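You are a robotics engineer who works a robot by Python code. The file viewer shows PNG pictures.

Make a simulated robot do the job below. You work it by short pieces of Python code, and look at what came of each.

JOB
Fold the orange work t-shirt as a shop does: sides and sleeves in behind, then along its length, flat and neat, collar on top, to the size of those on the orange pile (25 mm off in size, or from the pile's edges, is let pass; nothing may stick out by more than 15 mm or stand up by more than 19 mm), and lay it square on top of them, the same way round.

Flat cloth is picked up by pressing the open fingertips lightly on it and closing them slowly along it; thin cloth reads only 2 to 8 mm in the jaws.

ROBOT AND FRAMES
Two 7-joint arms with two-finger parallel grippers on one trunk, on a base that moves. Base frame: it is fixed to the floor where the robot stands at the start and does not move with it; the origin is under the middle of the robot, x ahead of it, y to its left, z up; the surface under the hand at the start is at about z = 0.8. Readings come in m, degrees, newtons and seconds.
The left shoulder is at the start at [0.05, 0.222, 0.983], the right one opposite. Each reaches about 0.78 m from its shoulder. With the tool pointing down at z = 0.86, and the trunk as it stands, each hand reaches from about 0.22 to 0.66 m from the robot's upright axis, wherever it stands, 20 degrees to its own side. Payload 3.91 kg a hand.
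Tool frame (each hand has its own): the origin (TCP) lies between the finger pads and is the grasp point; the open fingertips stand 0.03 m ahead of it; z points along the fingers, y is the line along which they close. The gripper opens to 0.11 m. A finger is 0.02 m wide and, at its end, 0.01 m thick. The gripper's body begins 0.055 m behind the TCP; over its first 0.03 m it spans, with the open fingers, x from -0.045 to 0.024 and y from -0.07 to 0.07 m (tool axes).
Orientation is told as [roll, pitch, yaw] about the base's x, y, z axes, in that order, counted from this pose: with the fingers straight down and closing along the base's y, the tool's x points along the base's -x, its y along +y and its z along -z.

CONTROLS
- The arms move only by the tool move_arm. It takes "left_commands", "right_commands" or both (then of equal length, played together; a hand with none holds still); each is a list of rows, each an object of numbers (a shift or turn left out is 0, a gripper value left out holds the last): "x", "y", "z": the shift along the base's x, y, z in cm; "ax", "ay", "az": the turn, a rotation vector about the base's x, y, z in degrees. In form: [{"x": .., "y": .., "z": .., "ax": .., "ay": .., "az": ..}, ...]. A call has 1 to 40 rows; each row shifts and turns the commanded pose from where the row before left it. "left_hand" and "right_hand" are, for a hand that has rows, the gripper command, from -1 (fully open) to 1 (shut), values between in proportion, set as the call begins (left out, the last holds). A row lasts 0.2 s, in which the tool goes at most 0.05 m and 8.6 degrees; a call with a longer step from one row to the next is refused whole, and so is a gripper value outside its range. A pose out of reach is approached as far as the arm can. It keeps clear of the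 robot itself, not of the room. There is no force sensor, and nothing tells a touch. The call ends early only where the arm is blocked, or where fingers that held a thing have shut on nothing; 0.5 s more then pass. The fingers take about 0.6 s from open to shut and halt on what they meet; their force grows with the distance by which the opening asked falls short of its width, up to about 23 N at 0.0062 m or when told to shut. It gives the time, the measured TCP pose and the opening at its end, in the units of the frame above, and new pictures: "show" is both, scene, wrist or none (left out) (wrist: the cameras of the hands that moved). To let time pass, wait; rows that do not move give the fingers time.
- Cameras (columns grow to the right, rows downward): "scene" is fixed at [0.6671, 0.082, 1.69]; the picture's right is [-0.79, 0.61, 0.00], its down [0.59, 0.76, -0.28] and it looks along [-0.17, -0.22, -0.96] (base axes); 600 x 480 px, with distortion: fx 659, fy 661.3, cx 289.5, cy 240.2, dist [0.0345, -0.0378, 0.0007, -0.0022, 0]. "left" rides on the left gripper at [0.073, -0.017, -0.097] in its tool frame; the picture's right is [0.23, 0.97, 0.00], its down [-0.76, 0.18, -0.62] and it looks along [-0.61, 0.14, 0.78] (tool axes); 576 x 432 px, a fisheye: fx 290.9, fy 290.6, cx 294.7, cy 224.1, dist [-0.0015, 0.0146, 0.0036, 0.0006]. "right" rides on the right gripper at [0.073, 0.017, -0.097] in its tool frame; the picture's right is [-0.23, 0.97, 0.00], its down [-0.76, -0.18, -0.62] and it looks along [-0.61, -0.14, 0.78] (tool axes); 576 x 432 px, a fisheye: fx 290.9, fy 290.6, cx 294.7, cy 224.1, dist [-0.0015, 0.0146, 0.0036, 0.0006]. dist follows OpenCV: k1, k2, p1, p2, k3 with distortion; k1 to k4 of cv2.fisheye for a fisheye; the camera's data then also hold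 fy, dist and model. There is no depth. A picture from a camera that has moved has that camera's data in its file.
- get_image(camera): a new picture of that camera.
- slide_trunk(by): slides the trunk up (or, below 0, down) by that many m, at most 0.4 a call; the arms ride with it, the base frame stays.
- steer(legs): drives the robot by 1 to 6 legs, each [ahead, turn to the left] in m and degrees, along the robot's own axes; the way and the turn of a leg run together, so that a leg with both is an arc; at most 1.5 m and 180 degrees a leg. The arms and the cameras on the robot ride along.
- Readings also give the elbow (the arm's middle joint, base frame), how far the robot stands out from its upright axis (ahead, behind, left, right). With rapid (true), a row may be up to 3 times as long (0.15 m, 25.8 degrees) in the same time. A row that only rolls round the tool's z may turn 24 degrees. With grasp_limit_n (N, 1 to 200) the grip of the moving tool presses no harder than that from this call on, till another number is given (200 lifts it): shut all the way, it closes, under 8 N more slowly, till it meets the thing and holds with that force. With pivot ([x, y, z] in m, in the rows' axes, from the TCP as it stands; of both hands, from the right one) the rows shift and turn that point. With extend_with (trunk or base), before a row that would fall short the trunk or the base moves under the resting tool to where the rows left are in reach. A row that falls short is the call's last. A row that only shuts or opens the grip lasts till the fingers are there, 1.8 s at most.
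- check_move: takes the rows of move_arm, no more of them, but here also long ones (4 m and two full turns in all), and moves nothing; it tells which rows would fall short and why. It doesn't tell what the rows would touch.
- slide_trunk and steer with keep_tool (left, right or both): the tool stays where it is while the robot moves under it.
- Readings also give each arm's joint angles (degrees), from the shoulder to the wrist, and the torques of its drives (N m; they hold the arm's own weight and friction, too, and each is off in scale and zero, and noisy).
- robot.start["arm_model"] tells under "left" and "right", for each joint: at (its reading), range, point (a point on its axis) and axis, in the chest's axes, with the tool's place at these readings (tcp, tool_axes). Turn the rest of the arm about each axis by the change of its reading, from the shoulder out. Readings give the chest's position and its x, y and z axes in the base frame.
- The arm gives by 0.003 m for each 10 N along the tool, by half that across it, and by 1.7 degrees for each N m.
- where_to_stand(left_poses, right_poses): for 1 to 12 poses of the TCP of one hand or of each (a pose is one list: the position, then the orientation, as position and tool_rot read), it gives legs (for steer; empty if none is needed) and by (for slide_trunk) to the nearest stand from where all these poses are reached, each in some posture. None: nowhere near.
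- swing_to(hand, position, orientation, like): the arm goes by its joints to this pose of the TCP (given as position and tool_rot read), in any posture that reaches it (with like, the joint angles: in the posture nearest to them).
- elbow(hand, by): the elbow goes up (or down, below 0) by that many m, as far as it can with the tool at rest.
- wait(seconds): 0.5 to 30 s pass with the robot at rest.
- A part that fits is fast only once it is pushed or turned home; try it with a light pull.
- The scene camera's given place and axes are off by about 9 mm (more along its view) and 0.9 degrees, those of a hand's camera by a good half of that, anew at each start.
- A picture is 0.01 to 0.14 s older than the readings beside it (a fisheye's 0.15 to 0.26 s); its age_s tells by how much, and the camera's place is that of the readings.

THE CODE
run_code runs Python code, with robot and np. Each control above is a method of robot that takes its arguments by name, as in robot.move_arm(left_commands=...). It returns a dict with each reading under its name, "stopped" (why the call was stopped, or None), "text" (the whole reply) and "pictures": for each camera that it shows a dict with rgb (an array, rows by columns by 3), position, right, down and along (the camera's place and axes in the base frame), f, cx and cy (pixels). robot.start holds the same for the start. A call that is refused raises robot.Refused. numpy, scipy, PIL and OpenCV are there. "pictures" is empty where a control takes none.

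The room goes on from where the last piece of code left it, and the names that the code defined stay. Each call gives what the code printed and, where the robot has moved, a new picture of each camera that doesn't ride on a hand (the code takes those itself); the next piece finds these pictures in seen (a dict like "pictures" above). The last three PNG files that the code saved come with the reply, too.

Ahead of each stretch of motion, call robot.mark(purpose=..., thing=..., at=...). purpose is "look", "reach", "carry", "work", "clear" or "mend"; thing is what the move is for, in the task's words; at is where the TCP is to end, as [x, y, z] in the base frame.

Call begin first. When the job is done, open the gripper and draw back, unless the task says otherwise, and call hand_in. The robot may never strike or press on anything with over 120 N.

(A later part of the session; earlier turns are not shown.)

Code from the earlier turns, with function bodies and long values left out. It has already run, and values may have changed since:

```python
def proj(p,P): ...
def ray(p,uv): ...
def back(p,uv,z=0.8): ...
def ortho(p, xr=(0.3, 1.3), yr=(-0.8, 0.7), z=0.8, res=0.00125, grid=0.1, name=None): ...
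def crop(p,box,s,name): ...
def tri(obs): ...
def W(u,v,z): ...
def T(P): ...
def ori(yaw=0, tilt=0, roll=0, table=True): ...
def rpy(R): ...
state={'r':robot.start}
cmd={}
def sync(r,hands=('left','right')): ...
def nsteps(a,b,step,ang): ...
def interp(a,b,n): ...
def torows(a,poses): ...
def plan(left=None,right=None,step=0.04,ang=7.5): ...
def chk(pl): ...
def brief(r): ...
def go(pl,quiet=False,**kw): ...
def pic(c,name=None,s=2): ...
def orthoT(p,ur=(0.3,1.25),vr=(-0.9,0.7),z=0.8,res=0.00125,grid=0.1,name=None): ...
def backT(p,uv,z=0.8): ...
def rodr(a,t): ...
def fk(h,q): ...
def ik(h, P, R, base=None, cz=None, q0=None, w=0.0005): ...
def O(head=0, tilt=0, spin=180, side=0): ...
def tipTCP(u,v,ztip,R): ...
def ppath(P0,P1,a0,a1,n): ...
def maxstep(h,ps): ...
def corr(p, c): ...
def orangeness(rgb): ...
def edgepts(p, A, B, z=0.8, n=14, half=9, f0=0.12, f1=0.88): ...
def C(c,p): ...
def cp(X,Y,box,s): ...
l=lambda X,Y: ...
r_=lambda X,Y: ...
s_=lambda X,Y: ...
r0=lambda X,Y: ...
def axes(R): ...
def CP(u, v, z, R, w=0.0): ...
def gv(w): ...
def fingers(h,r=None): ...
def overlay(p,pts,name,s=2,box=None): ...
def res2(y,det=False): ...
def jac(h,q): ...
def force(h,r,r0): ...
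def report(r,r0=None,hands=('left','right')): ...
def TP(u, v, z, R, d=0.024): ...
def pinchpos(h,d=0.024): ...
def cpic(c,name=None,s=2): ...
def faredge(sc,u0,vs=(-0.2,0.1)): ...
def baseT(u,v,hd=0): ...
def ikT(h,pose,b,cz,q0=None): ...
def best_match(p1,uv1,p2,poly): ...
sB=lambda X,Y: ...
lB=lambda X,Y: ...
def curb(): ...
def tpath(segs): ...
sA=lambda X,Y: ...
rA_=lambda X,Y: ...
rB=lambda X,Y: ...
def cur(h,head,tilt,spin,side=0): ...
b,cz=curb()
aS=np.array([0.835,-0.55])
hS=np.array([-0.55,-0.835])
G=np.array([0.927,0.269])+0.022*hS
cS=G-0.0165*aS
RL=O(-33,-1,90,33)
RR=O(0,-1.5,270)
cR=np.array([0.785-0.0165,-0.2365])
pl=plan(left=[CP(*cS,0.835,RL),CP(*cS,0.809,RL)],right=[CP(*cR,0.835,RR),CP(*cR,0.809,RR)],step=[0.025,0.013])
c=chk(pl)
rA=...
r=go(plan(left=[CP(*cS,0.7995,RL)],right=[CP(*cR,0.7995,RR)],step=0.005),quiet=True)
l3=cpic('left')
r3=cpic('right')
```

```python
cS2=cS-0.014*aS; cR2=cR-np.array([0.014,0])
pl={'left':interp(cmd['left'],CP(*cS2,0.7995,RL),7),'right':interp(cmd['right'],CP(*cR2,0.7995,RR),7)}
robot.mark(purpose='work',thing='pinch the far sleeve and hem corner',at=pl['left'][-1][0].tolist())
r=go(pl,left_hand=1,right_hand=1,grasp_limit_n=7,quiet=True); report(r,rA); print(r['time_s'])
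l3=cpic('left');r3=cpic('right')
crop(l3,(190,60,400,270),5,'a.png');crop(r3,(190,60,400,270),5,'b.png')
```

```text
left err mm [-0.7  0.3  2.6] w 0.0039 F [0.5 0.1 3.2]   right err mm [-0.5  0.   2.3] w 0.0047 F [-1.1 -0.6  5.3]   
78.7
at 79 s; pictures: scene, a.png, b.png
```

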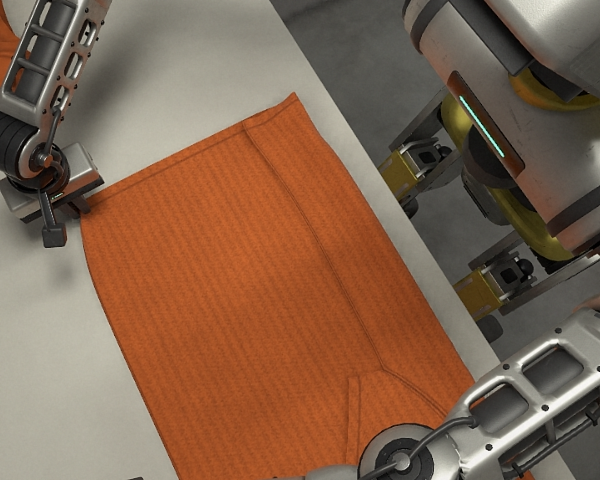

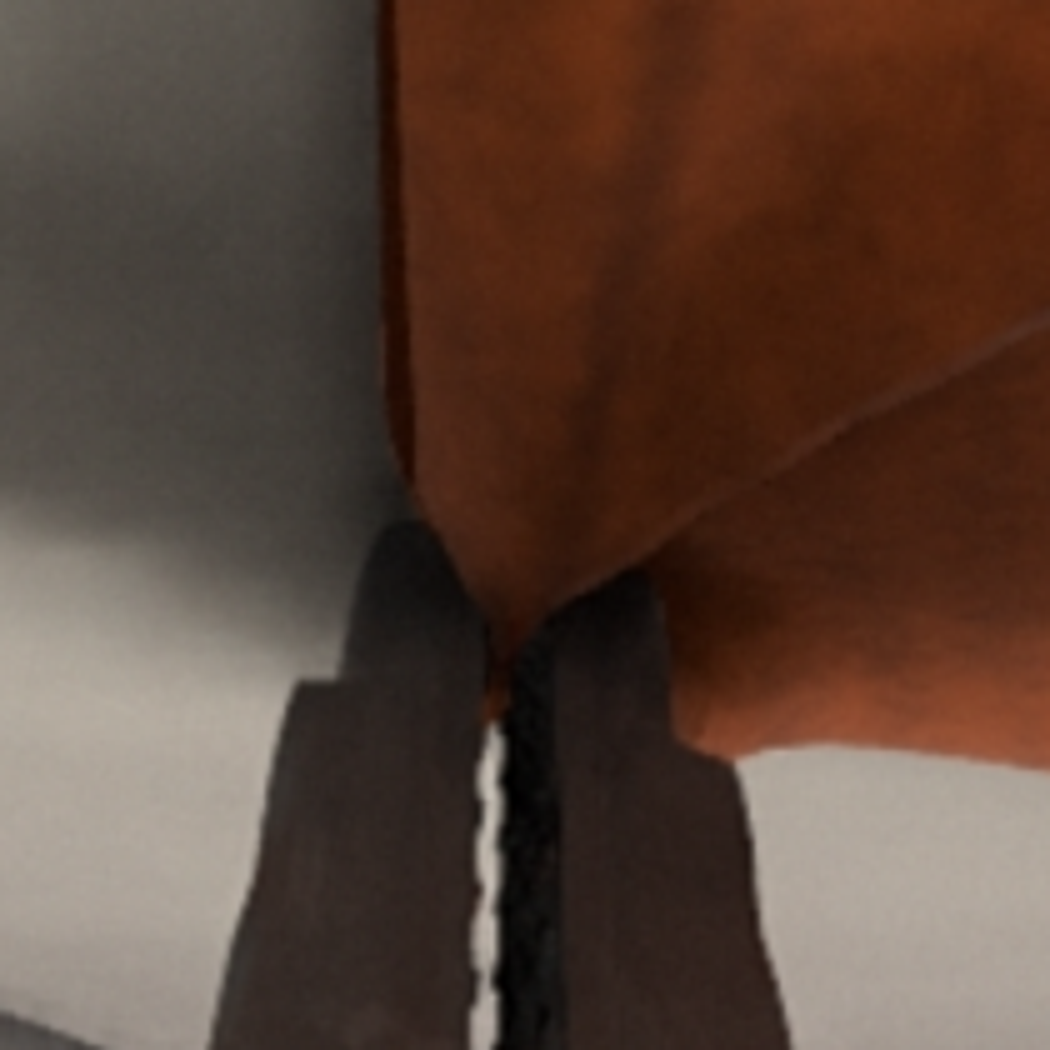

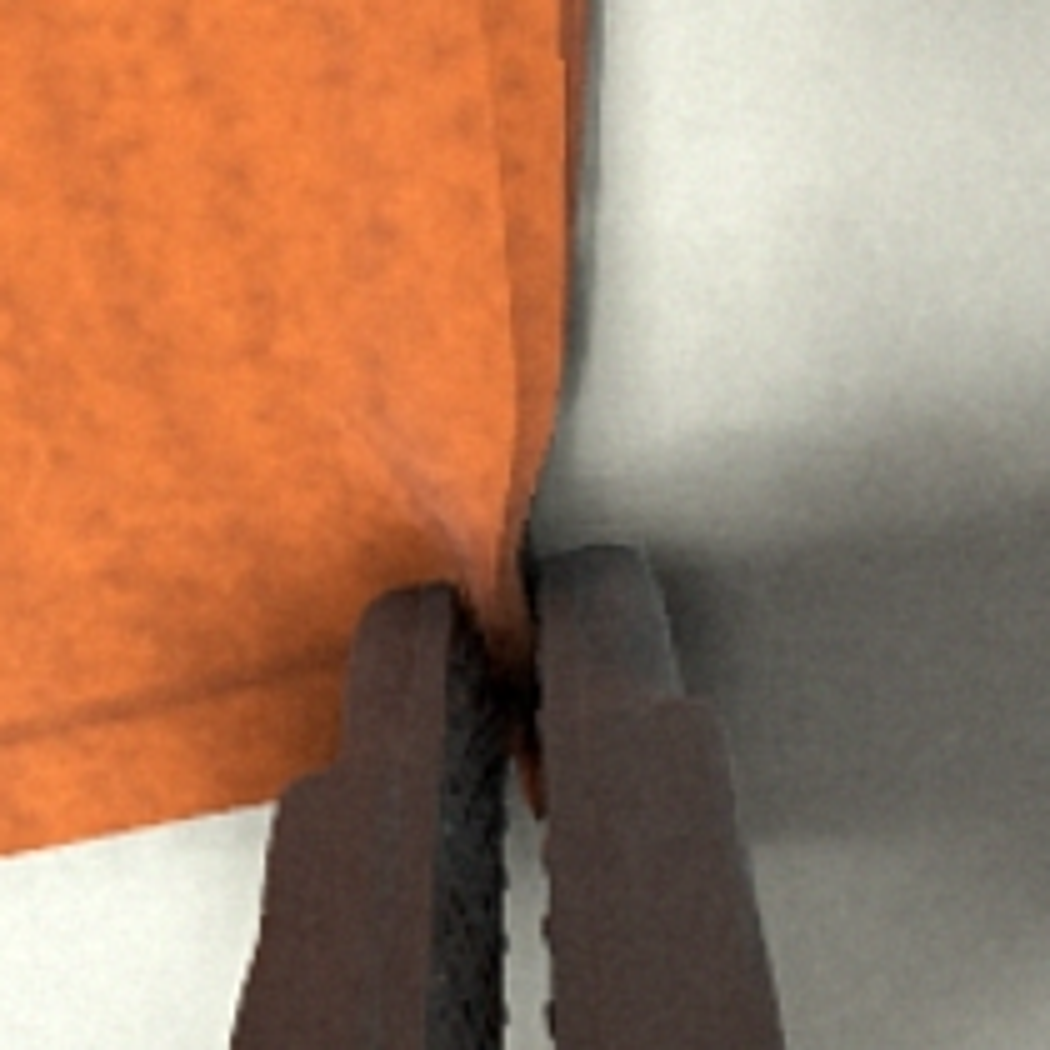

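```python
print(pinchpos('left'),pinchpos('right'))
pl={'left':tpath([cur('left',-33,-1,90,33),((0.875,0.27,0.855,-30,0,90,32),3),((0.80,0.272,0.945,-18,0,90,30),5),((0.675,0.274,0.992,0,5,90,28),5)]),
    'right':tpath([cur('right',0,-1.5,270),((0.745,-0.237,0.828,0,-4,270,0),3),((0.715,-0.236,0.862,0,-5,270,0),5),((0.667,-0.236,0.878,0,3,270,0),5)])}
print([maxstep(h,p) for h,p in pl.items()])
b=baseT(0.06,0.018)
for h in pl: print(ikT(h,pl[h][-1],b,1.103))
c=chk(pl)
if 'fall short' not in c['text']:
    robot.mark(purpose='work',thing='fold the far side and sleeve in',at=W(0.47,0.27,0.85).tolist())
    r=go(pl,grasp_limit_n=20)
    l3=cpic('left','b.png');r3=cpic('right','c.png')
```

```text
[0.89237381 0.27159845 0.80997682] [ 0.75465706 -0.2365      0.80549794]
[(np.float64(2.6412561334557445), np.float64(3.75426178503345)), (np.float64(1.0770156393016046), np.float64(1.6000000000000008))]
l q[108, 12, -117, 44, -89, 96, -63] err 0.0,0.0 elbow [0.39, 0.28, 1.19]
r q[95, 27, -106, 50, -79, 80, -68] err 0.0,0.0 elbow [0.38, -0.32, 1.12]
13 rows: every row is in reach
t 81.7 stopped None base [0.2308, -0.0162, -8.0] chest z 1.1019
  left uvz [0.6724 0.2626 1.0133] rot [-5.7, -27.8, 84.0] w 0.0029 q [123.7, 36.2, -118.2, 104.0, -83.9, 99.3, -30.5] tq [7.99, -2.43, 6.17, -4.06, -0.21, 0.73, -0.09]
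  right uvz [ 0.6646 -0.2364  0.902 ] rot [2.9, -0.1, -98.5] w 0.0044 q [105.4, 56.9, -111.3, 108.8, -87.0, 77.8, -39.3] tq [10.16, -1.2, 7.03, -1.21, -0.03, 0.02, -0.06]
at 82 s; pictures: scene, b.png, c.png
```

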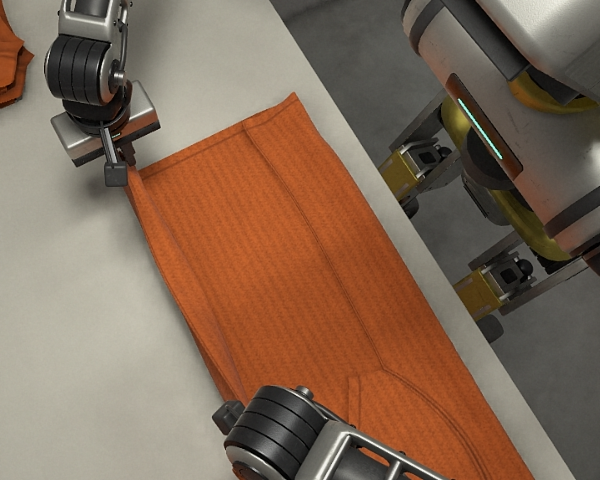

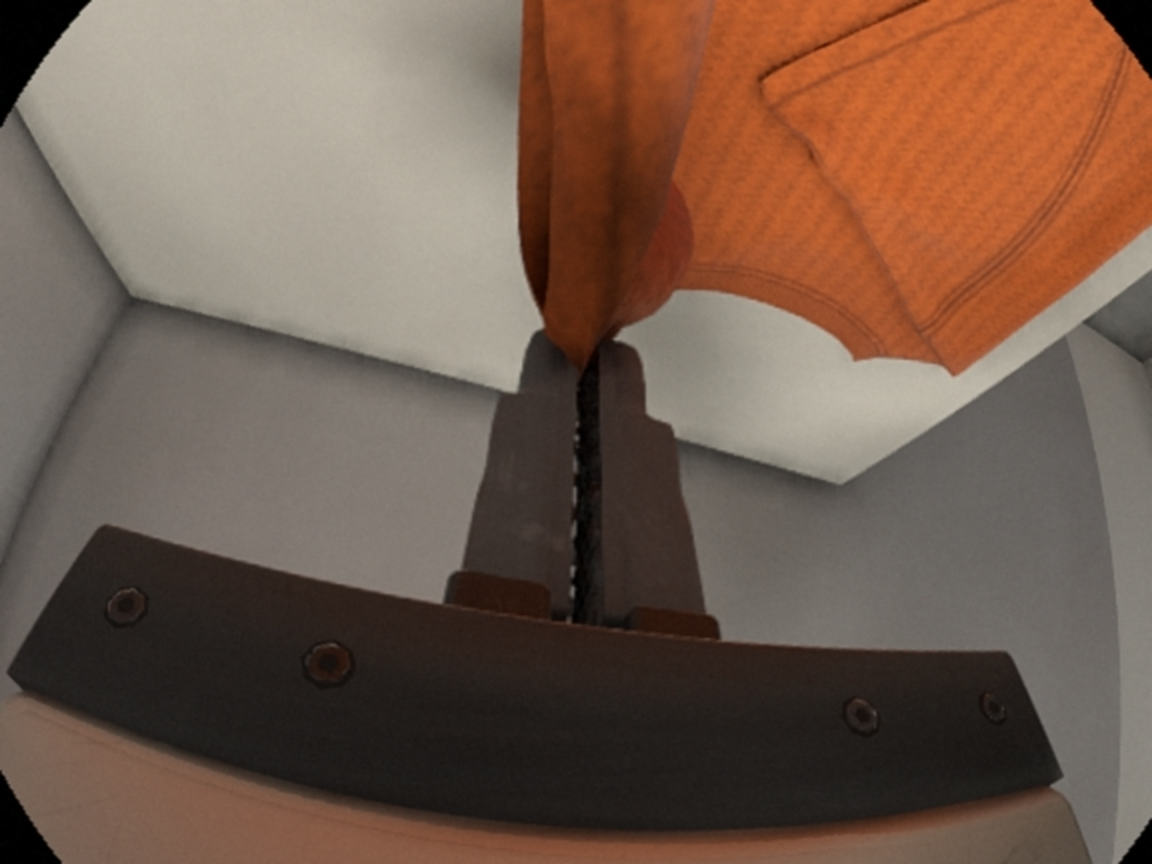

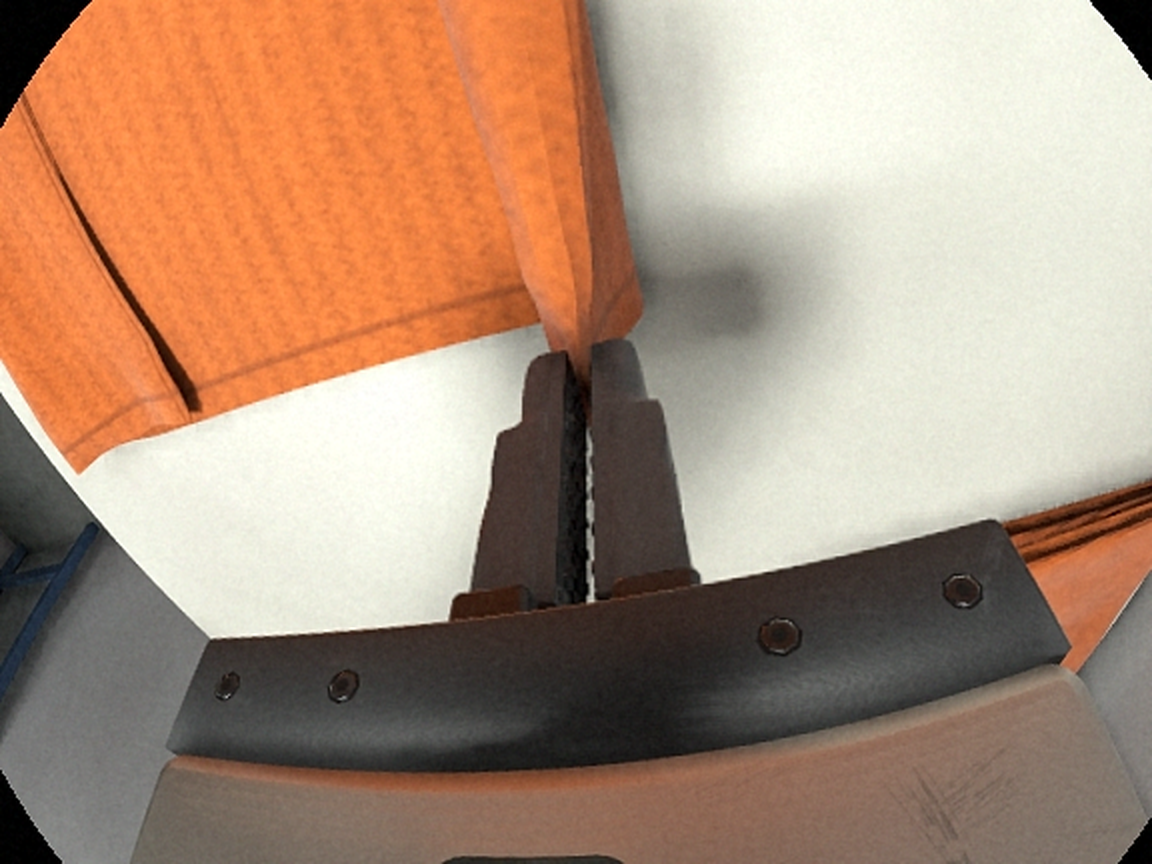

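```python
def follow(h,poses,b,cz,q0=None):
    q=q0 or state['r'][h+'_joint angles']
    for p in poses:
        q,ep,er=ik(h,*p,base=b,cz=cz,q0=q)
    return ikT(h,poses[-1],b,cz,q0=q)
plL=tpath([cur('left',0,5,90,28),((0.575,0.276,0.935,16,25,90,24),6),((0.495,0.278,0.85,30,44,90,18),6),((0.44,0.25,0.85,30,44,90,18),2)])
plR=tpath([cur('right',0,3,270),((0.632,-0.235,0.862,0,24,270,0),6),((0.604,-0.234,0.832,0,46,270,0),6),((0.56,-0.234,0.835,0,46,270,0),2)])
for ub in (0.09,0.12):
    b=baseT(ub,0.018)
    for n in (12,14): print(ub,follow('left',plL[:n],b,1.103),follow('right',plR[:n],b,1.103))
```

```text
0.09 l q[105, 33, -131, 126, -123, 98, 45] err 0.0,0.0 elbow [0.39, 0.39, 1.16] r q[87, 61, -112, 118, -154, 54, -5] err 0.0,0.0 elbow [0.3, -0.46, 1.09]
0.09 l q[102, 27, -128, 134, -119, 105, 57] err 0.0,0.0 elbow [0.41, 0.36, 1.15] r q[86, 67, -113, 128, -158, 59, -3] err 0.0,0.0 elbow [0.27, -0.47, 1.09]
0.12 l q[105, 33, -132, 132, -123, 100, 50] err 0.0,0.0 elbow [0.42, 0.39, 1.16] r q[88, 64, -114, 125, -157, 57, -2] err 0.0,0.0 elbow [0.32, -0.46, 1.09]
0.12 l q[100, 26, -128, 139, -118, 108, 64] err 0.0,0.0 elbow [0.44, 0.36, 1.14] r q[86, 70, -116, 134, -162, 61, 0] err 0.0,0.0 elbow [0.29, -0.48, 1.09]
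at 82 s; pictures: none, as the robot has not moved
```

```python
r=robot.steer(legs=[[-0.115,0]],keep_tool='both'); report(r); sync(r); print(T(np.r_[r['robot x, y, heading'][:2],0]),r['robot x, y, heading'])
pl={'left':tpath([cur('left',0,5,90,28),((0.58,0.276,0.94,16,25,90,24),6),((0.497,0.278,0.852,30,44,90,18),6)]),
    'right':tpath([cur('right',0,3,270),((0.634,-0.235,0.862,0,24,270,0),6),((0.606,-0.234,0.832,0,46,270,0),6)])}
c=chk(pl)
if 'fall short' not in c['text']:
    r=go(pl)
    l3=cpic('left','b.png');r3=cpic('right','c.png')
    sc=cpic('scene');orthoT(sc,(0.25,0.85),(-0.35,0.45),z=0.808,res=0.0007,grid=0.05,name='a.png')
```

```text
left err mm [3.2 0.4 0.1] w 0.0029 F    right err mm [ 2.7 -0.6  0. ] w 0.0044 F    
[0.11819454 0.01494227 0.        ] [0.1191, -0.0029, -8.3]
12 rows: every row is in reach
t 89.1 stopped None base [0.119, -0.0029, -8.3] chest z 1.1025
  left uvz [0.4866 0.264  0.8692] rot [-45.3, -12.7, 124.0] w 0.0026 q [106.9, 32.0, -132.6, 131.8, -122.0, 98.4, 49.6] tq [7.23, -1.32, 4.49, 0.14, -0.22, 1.02, -0.06]
  right uvz [ 0.5881 -0.2342  0.8488] rot [45.9, 0.0, -98.7] w 0.0044 q [88.7, 64.6, -115.4, 124.7, -156.6, 56.8, -1.8] tq [9.22, 0.01, 6.25, 0.55, -0.61, -0.03, -0.06]
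at 89 s; pictures: scene, b.png, c.png, a.png
```

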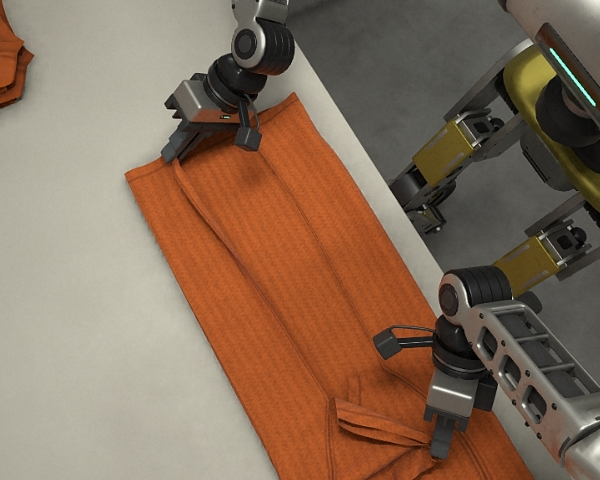

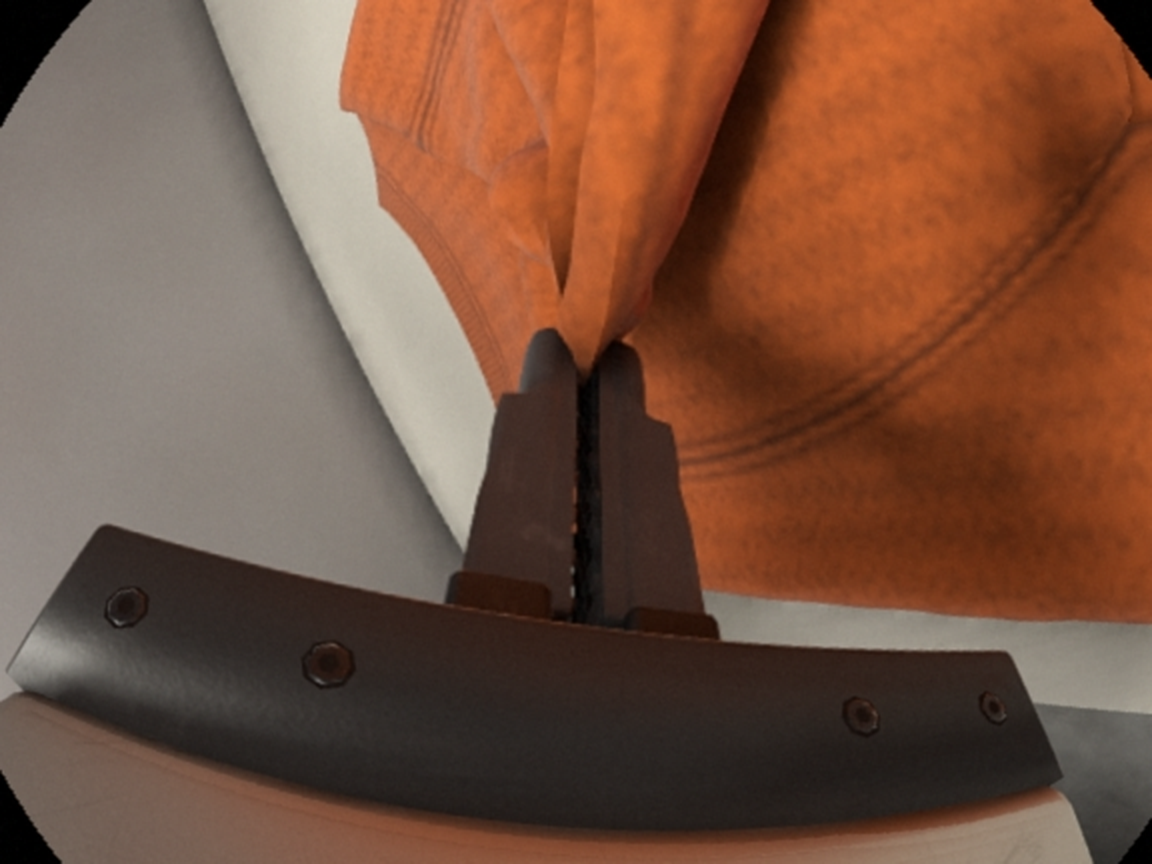

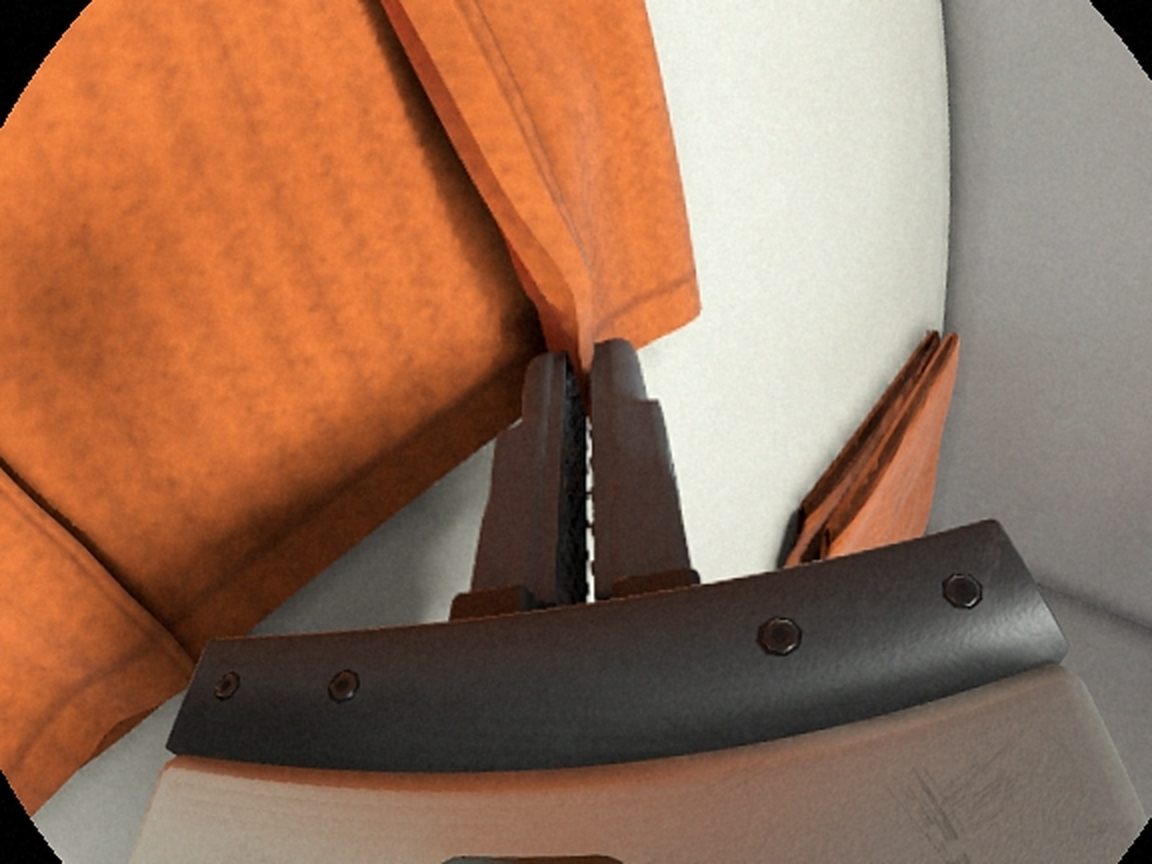

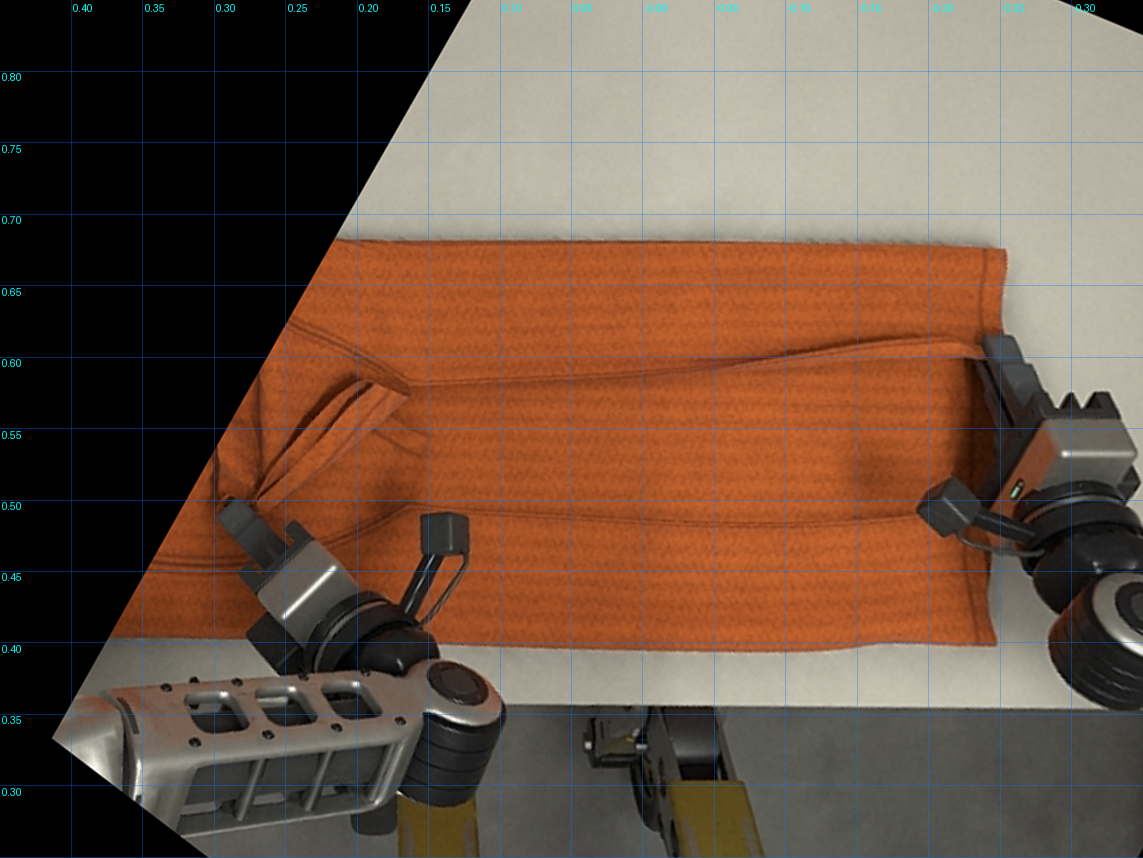

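```python
pl={'left':tpath([cur('left',30,44,90,18),((0.472,0.279,0.835,30,48,90,16),4)]),
    'right':tpath([cur('right',0,46,270),((0.594,-0.232,0.822,0,49,270,0),4)])}
c=chk(pl)
if 'fall short' not in c['text']:
    r=go(pl)
    l3=cpic('left','b.png');r3=cpic('right','c.png')
    sc=cpic('scene');orthoT(sc,(0.35,0.75),(-0.35,0.45),z=0.808,res=0.0007,grid=0.05,name='a.png')
```

```text
4 rows: every row is in reach
t 92.4 stopped None base [0.119, -0.0029, -8.3] chest z 1.1024
  left uvz [0.4599 0.2646 0.8505] rot [-49.2, -10.5, 123.6] w 0.0026 q [101.9, 29.4, -136.2, 136.2, -129.1, 103.2, 60.0] tq [7.27, -0.04, 3.78, 1.28, -0.19, 1.03, -0.1]
  right uvz [ 0.5761 -0.2322  0.8379] rot [48.6, 0.0, -98.5] w 0.0044 q [32.0, 63.5, -55.5, 126.7, -164.0, 64.2, -22.1] tq [6.87, 3.48, 6.15, 2.53, -0.84, -0.38, 0.05]
at 93 s; pictures: scene, b.png, c.png, a.png
```

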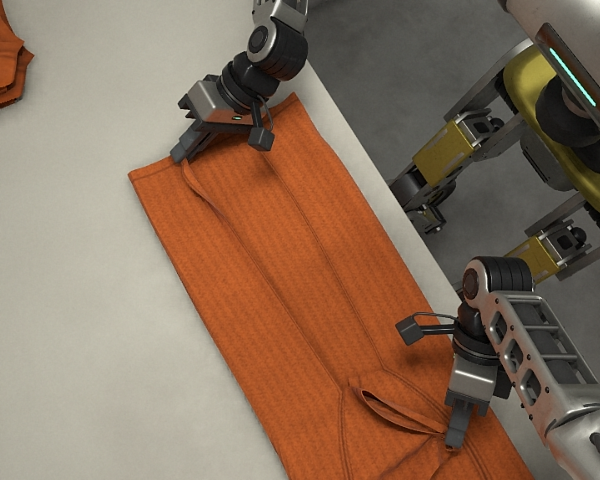

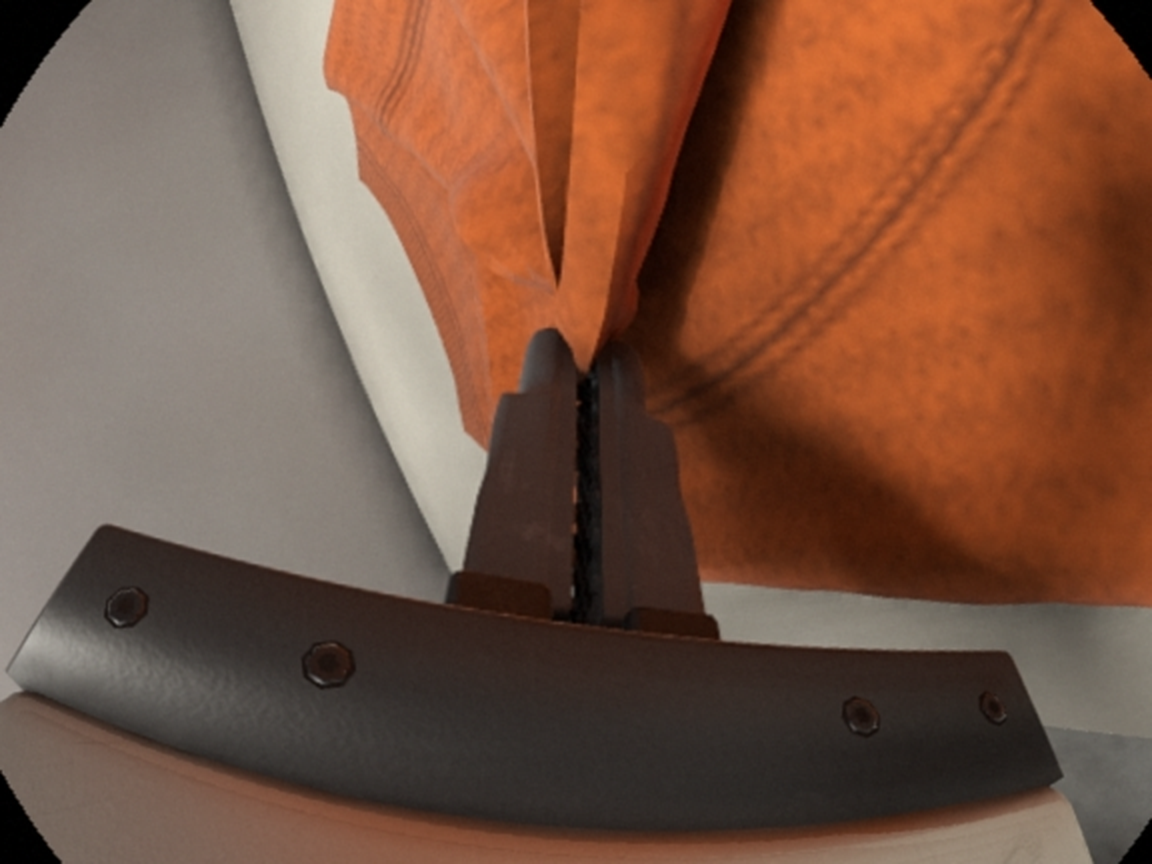

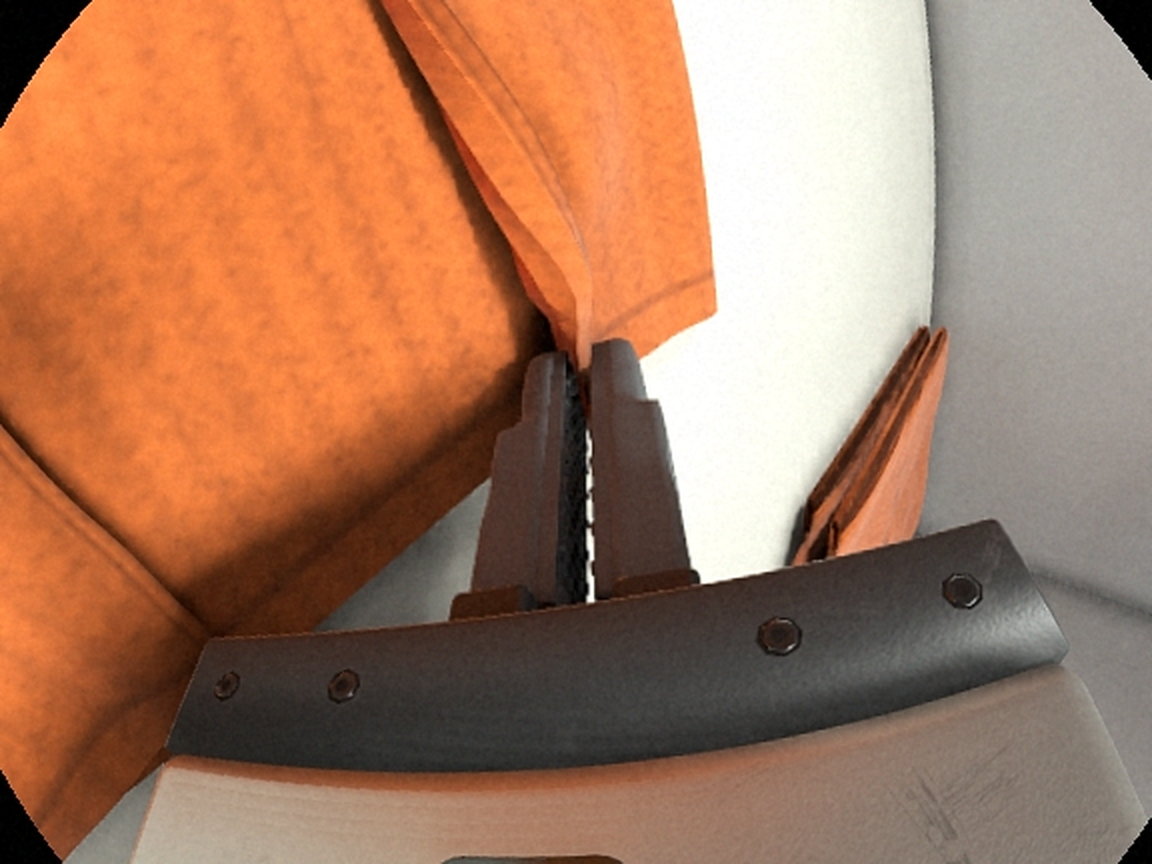

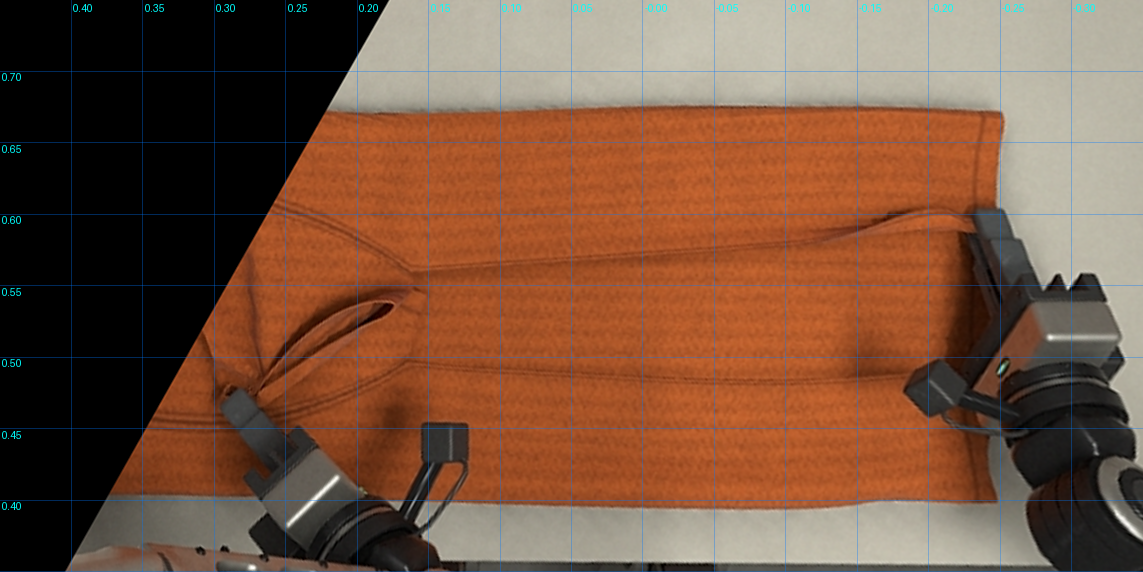

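```python
print(T(np.array(state['r']['right_elbow'])),T(np.array(state['r']['left_elbow'])))
robot.mark(purpose='clear',thing='far side flap of the t-shirt',at=W(0.43,0.25,0.90).tolist())
pl={'left':tpath([cur('left',30,48,90,16),((0.444,0.264,0.833,30,40,90,12),4),((0.435,0.255,0.88,25,20,90,5),4)]),
    'right':tpath([cur('right',0,49,270),((0.56,-0.232,0.8215,0,40,270,0),4),((0.545,-0.228,0.87,0,15,270,0),4)])}
c=chk(pl)
if 'fall short' not in c['text']:
    r=go({h:[cmd[h]] for h in cmd},left_hand=gv(0.0125),right_hand=gv(0.0125),quiet=True)
    r=go(pl)
    print(T(np.array(r['right_elbow'])))
    l3=cpic('left','b.png');r3=cpic('right','c.png')
    sc=cpic('scene');orthoT(sc,(0.35,0.75),(-0.35,0.45),z=0.808,res=0.0007,grid=0.05,name='a.png')
```

```text
[ 0.26119402 -0.46314974  0.983     ] [0.42953493 0.37646347 1.143     ]
8 rows: left hand would fall short: row 6, 7, 8 (row 6: joint 4 at its end (1 is at the shoulder); short by 0.014 m and 6.0 degrees; the last pose is in reach with the trunk moved by 0.05 m; with extend_with the robot looks for a place from which the rows are in reach)
at 93 s; pictures: scene
```

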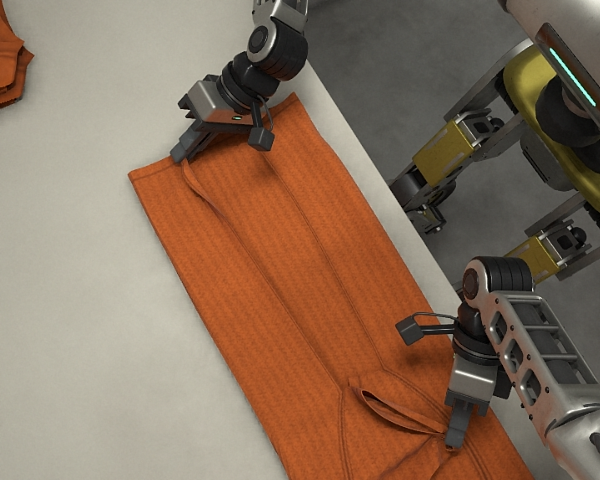

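```python
pl={'left':tpath([cur('left',30,48,90,16),((0.444,0.264,0.833,30,38,90,18),4),((0.455,0.255,0.885,22,10,90,12),5)]),
    'right':tpath([cur('right',0,49,270),((0.56,-0.232,0.8215,0,40,270,0),4),((0.545,-0.228,0.87,0,8,270,0),5)])}
c=chk(pl)
if 'fall short' not in c['text']:
    r=go({h:[cmd[h]] for h in cmd},left_hand=gv(0.0125),right_hand=gv(0.0125),quiet=True)
    r=go(pl)
    print(T(np.array(r['right_elbow'])))
    l3=cpic('left','b.png');r3=cpic('right','c.png')
    sc=cpic('scene');orthoT(sc,(0.35,0.75),(-0.35,0.45),z=0.808,res=0.0007,grid=0.05,name='a.png')
```

```text
9 rows: every row is in reach
t 95.4 stopped None base [0.119, -0.0029, -8.3] chest z 1.1031
  left uvz [0.4524 0.2485 0.9085] rot [-10.4, -11.5, 105.3] w 0.0125 q [116.1, 50.7, -121.6, 132.5, -93.2, 84.4, 10.6] tq [6.09, -3.01, 5.34, -1.02, -0.23, 0.45, -0.05]
  right uvz [ 0.5407 -0.2273  0.8936] rot [7.8, -0.1, -98.4] w 0.0122 q [54.4, 54.4, -50.6, 115.7, -110.9, 101.6, -39.1] tq [9.25, 2.68, 6.31, 1.41, -0.29, -0.1, 0.04]
[ 0.33098067 -0.43641356  1.005     ]
at 95 s; pictures: scene, b.png, c.png, a.png
```

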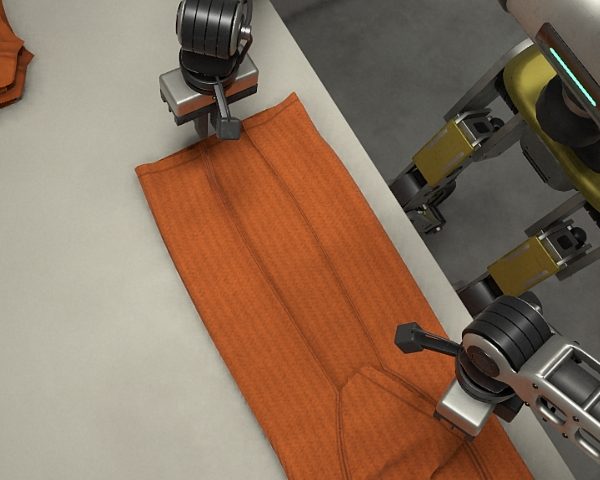

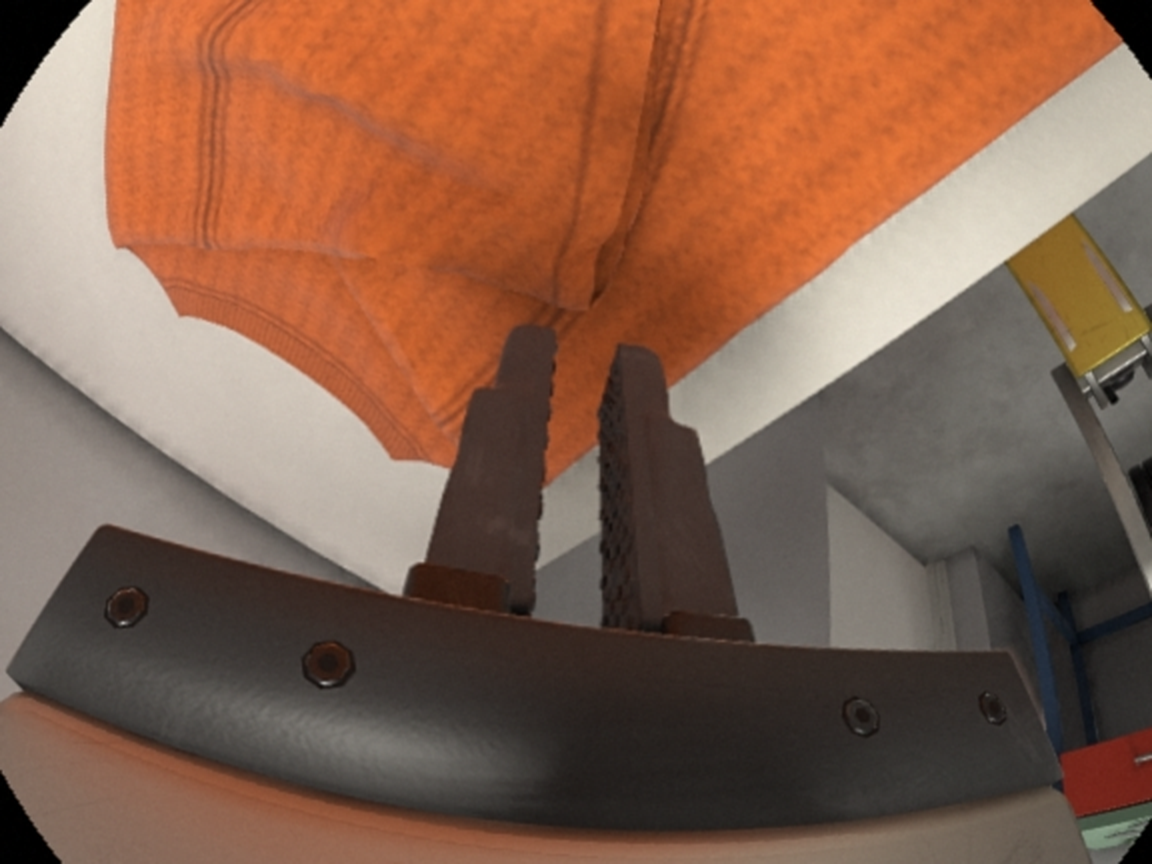

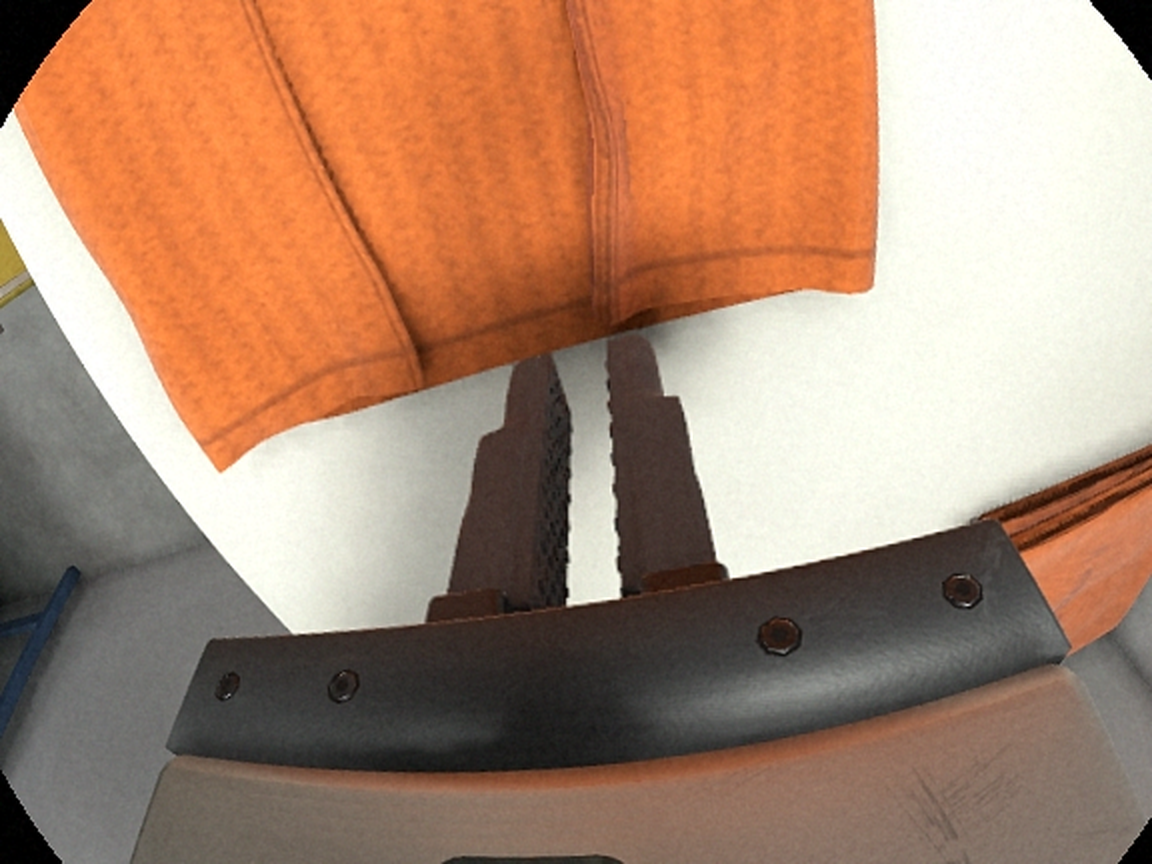

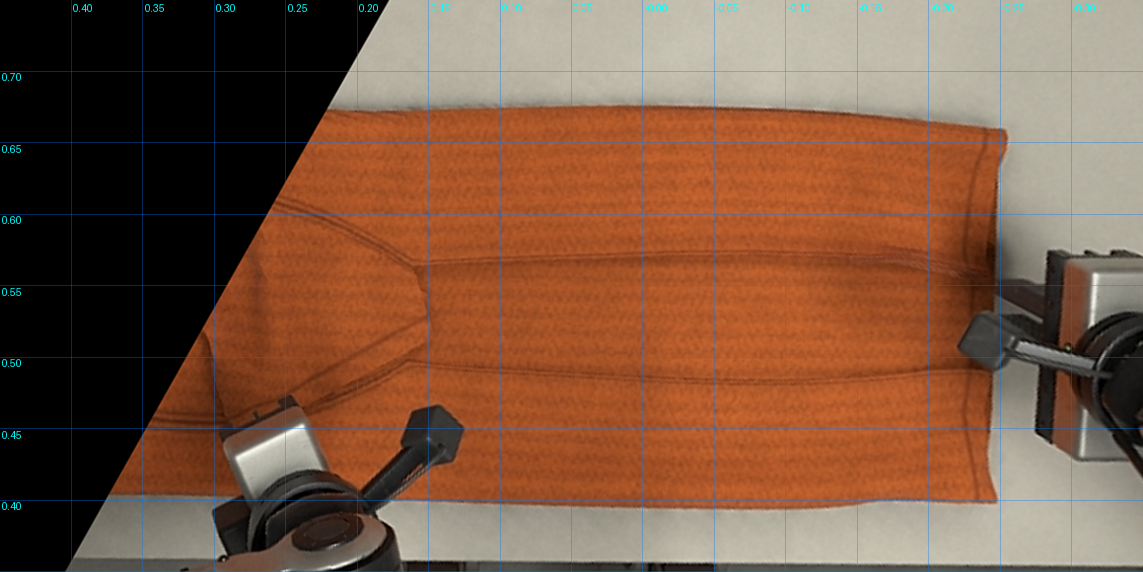

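```python
orthoT(l3,(0.35,0.75),(0.15,0.55),z=0.808,res=0.0004,grid=0.05,name='a.png')
orthoT(r3,(0.35,0.75),(-0.35,-0.05),z=0.808,res=0.0004,grid=0.05,name='b.png')
print(state['r']['text'])
```

```text
time_s: 95.4
left_position: [0.4845, 0.1781, 0.9085]
left_tool_rot: [-10.4, -11.5, 105.3]
left_width: 0.0125
left_joint angles: [116.1, 50.7, -121.6, 132.5, -93.2, 84.4, 10.6]
left_joint torques: [6.09, -3.01, 5.34, -1.02, -0.23, 0.45, -0.05]
left_elbow: [0.416, 0.403, 1.182]
right_position: [0.5006, -0.3056, 0.8936]
right_tool_rot: [7.8, -0.1, -98.4]
right_width: 0.0122
right_joint angles: [54.4, 54.4, -50.6, 115.7, -110.9, 101.6, -39.1]
right_joint torques: [9.25, 2.68, 6.31, 1.41, -0.29, -0.1, 0.04]
right_elbow: [0.262, -0.481, 1.005]
left joints allow a turn about the tool's z of: [180.0, -160.0]
right joints allow a turn about the tool's z of: [210.0, -130.0]
trunk travel left (down, up): [-0.345, 0.138]
robot x, y, heading: [0.119, -0.0029, -8.3]
stands out: [0.47, 0.29, 0.51, 0.53]
chest position: [0.12, -0.0008, 1.1031]
chest axes: [[0.99, -0.1411, 0.0], [0.1411, 0.99, 0.0], [0.0, 0.0, 1.0]]
at 95 s; pictures: a.png, b.png
```

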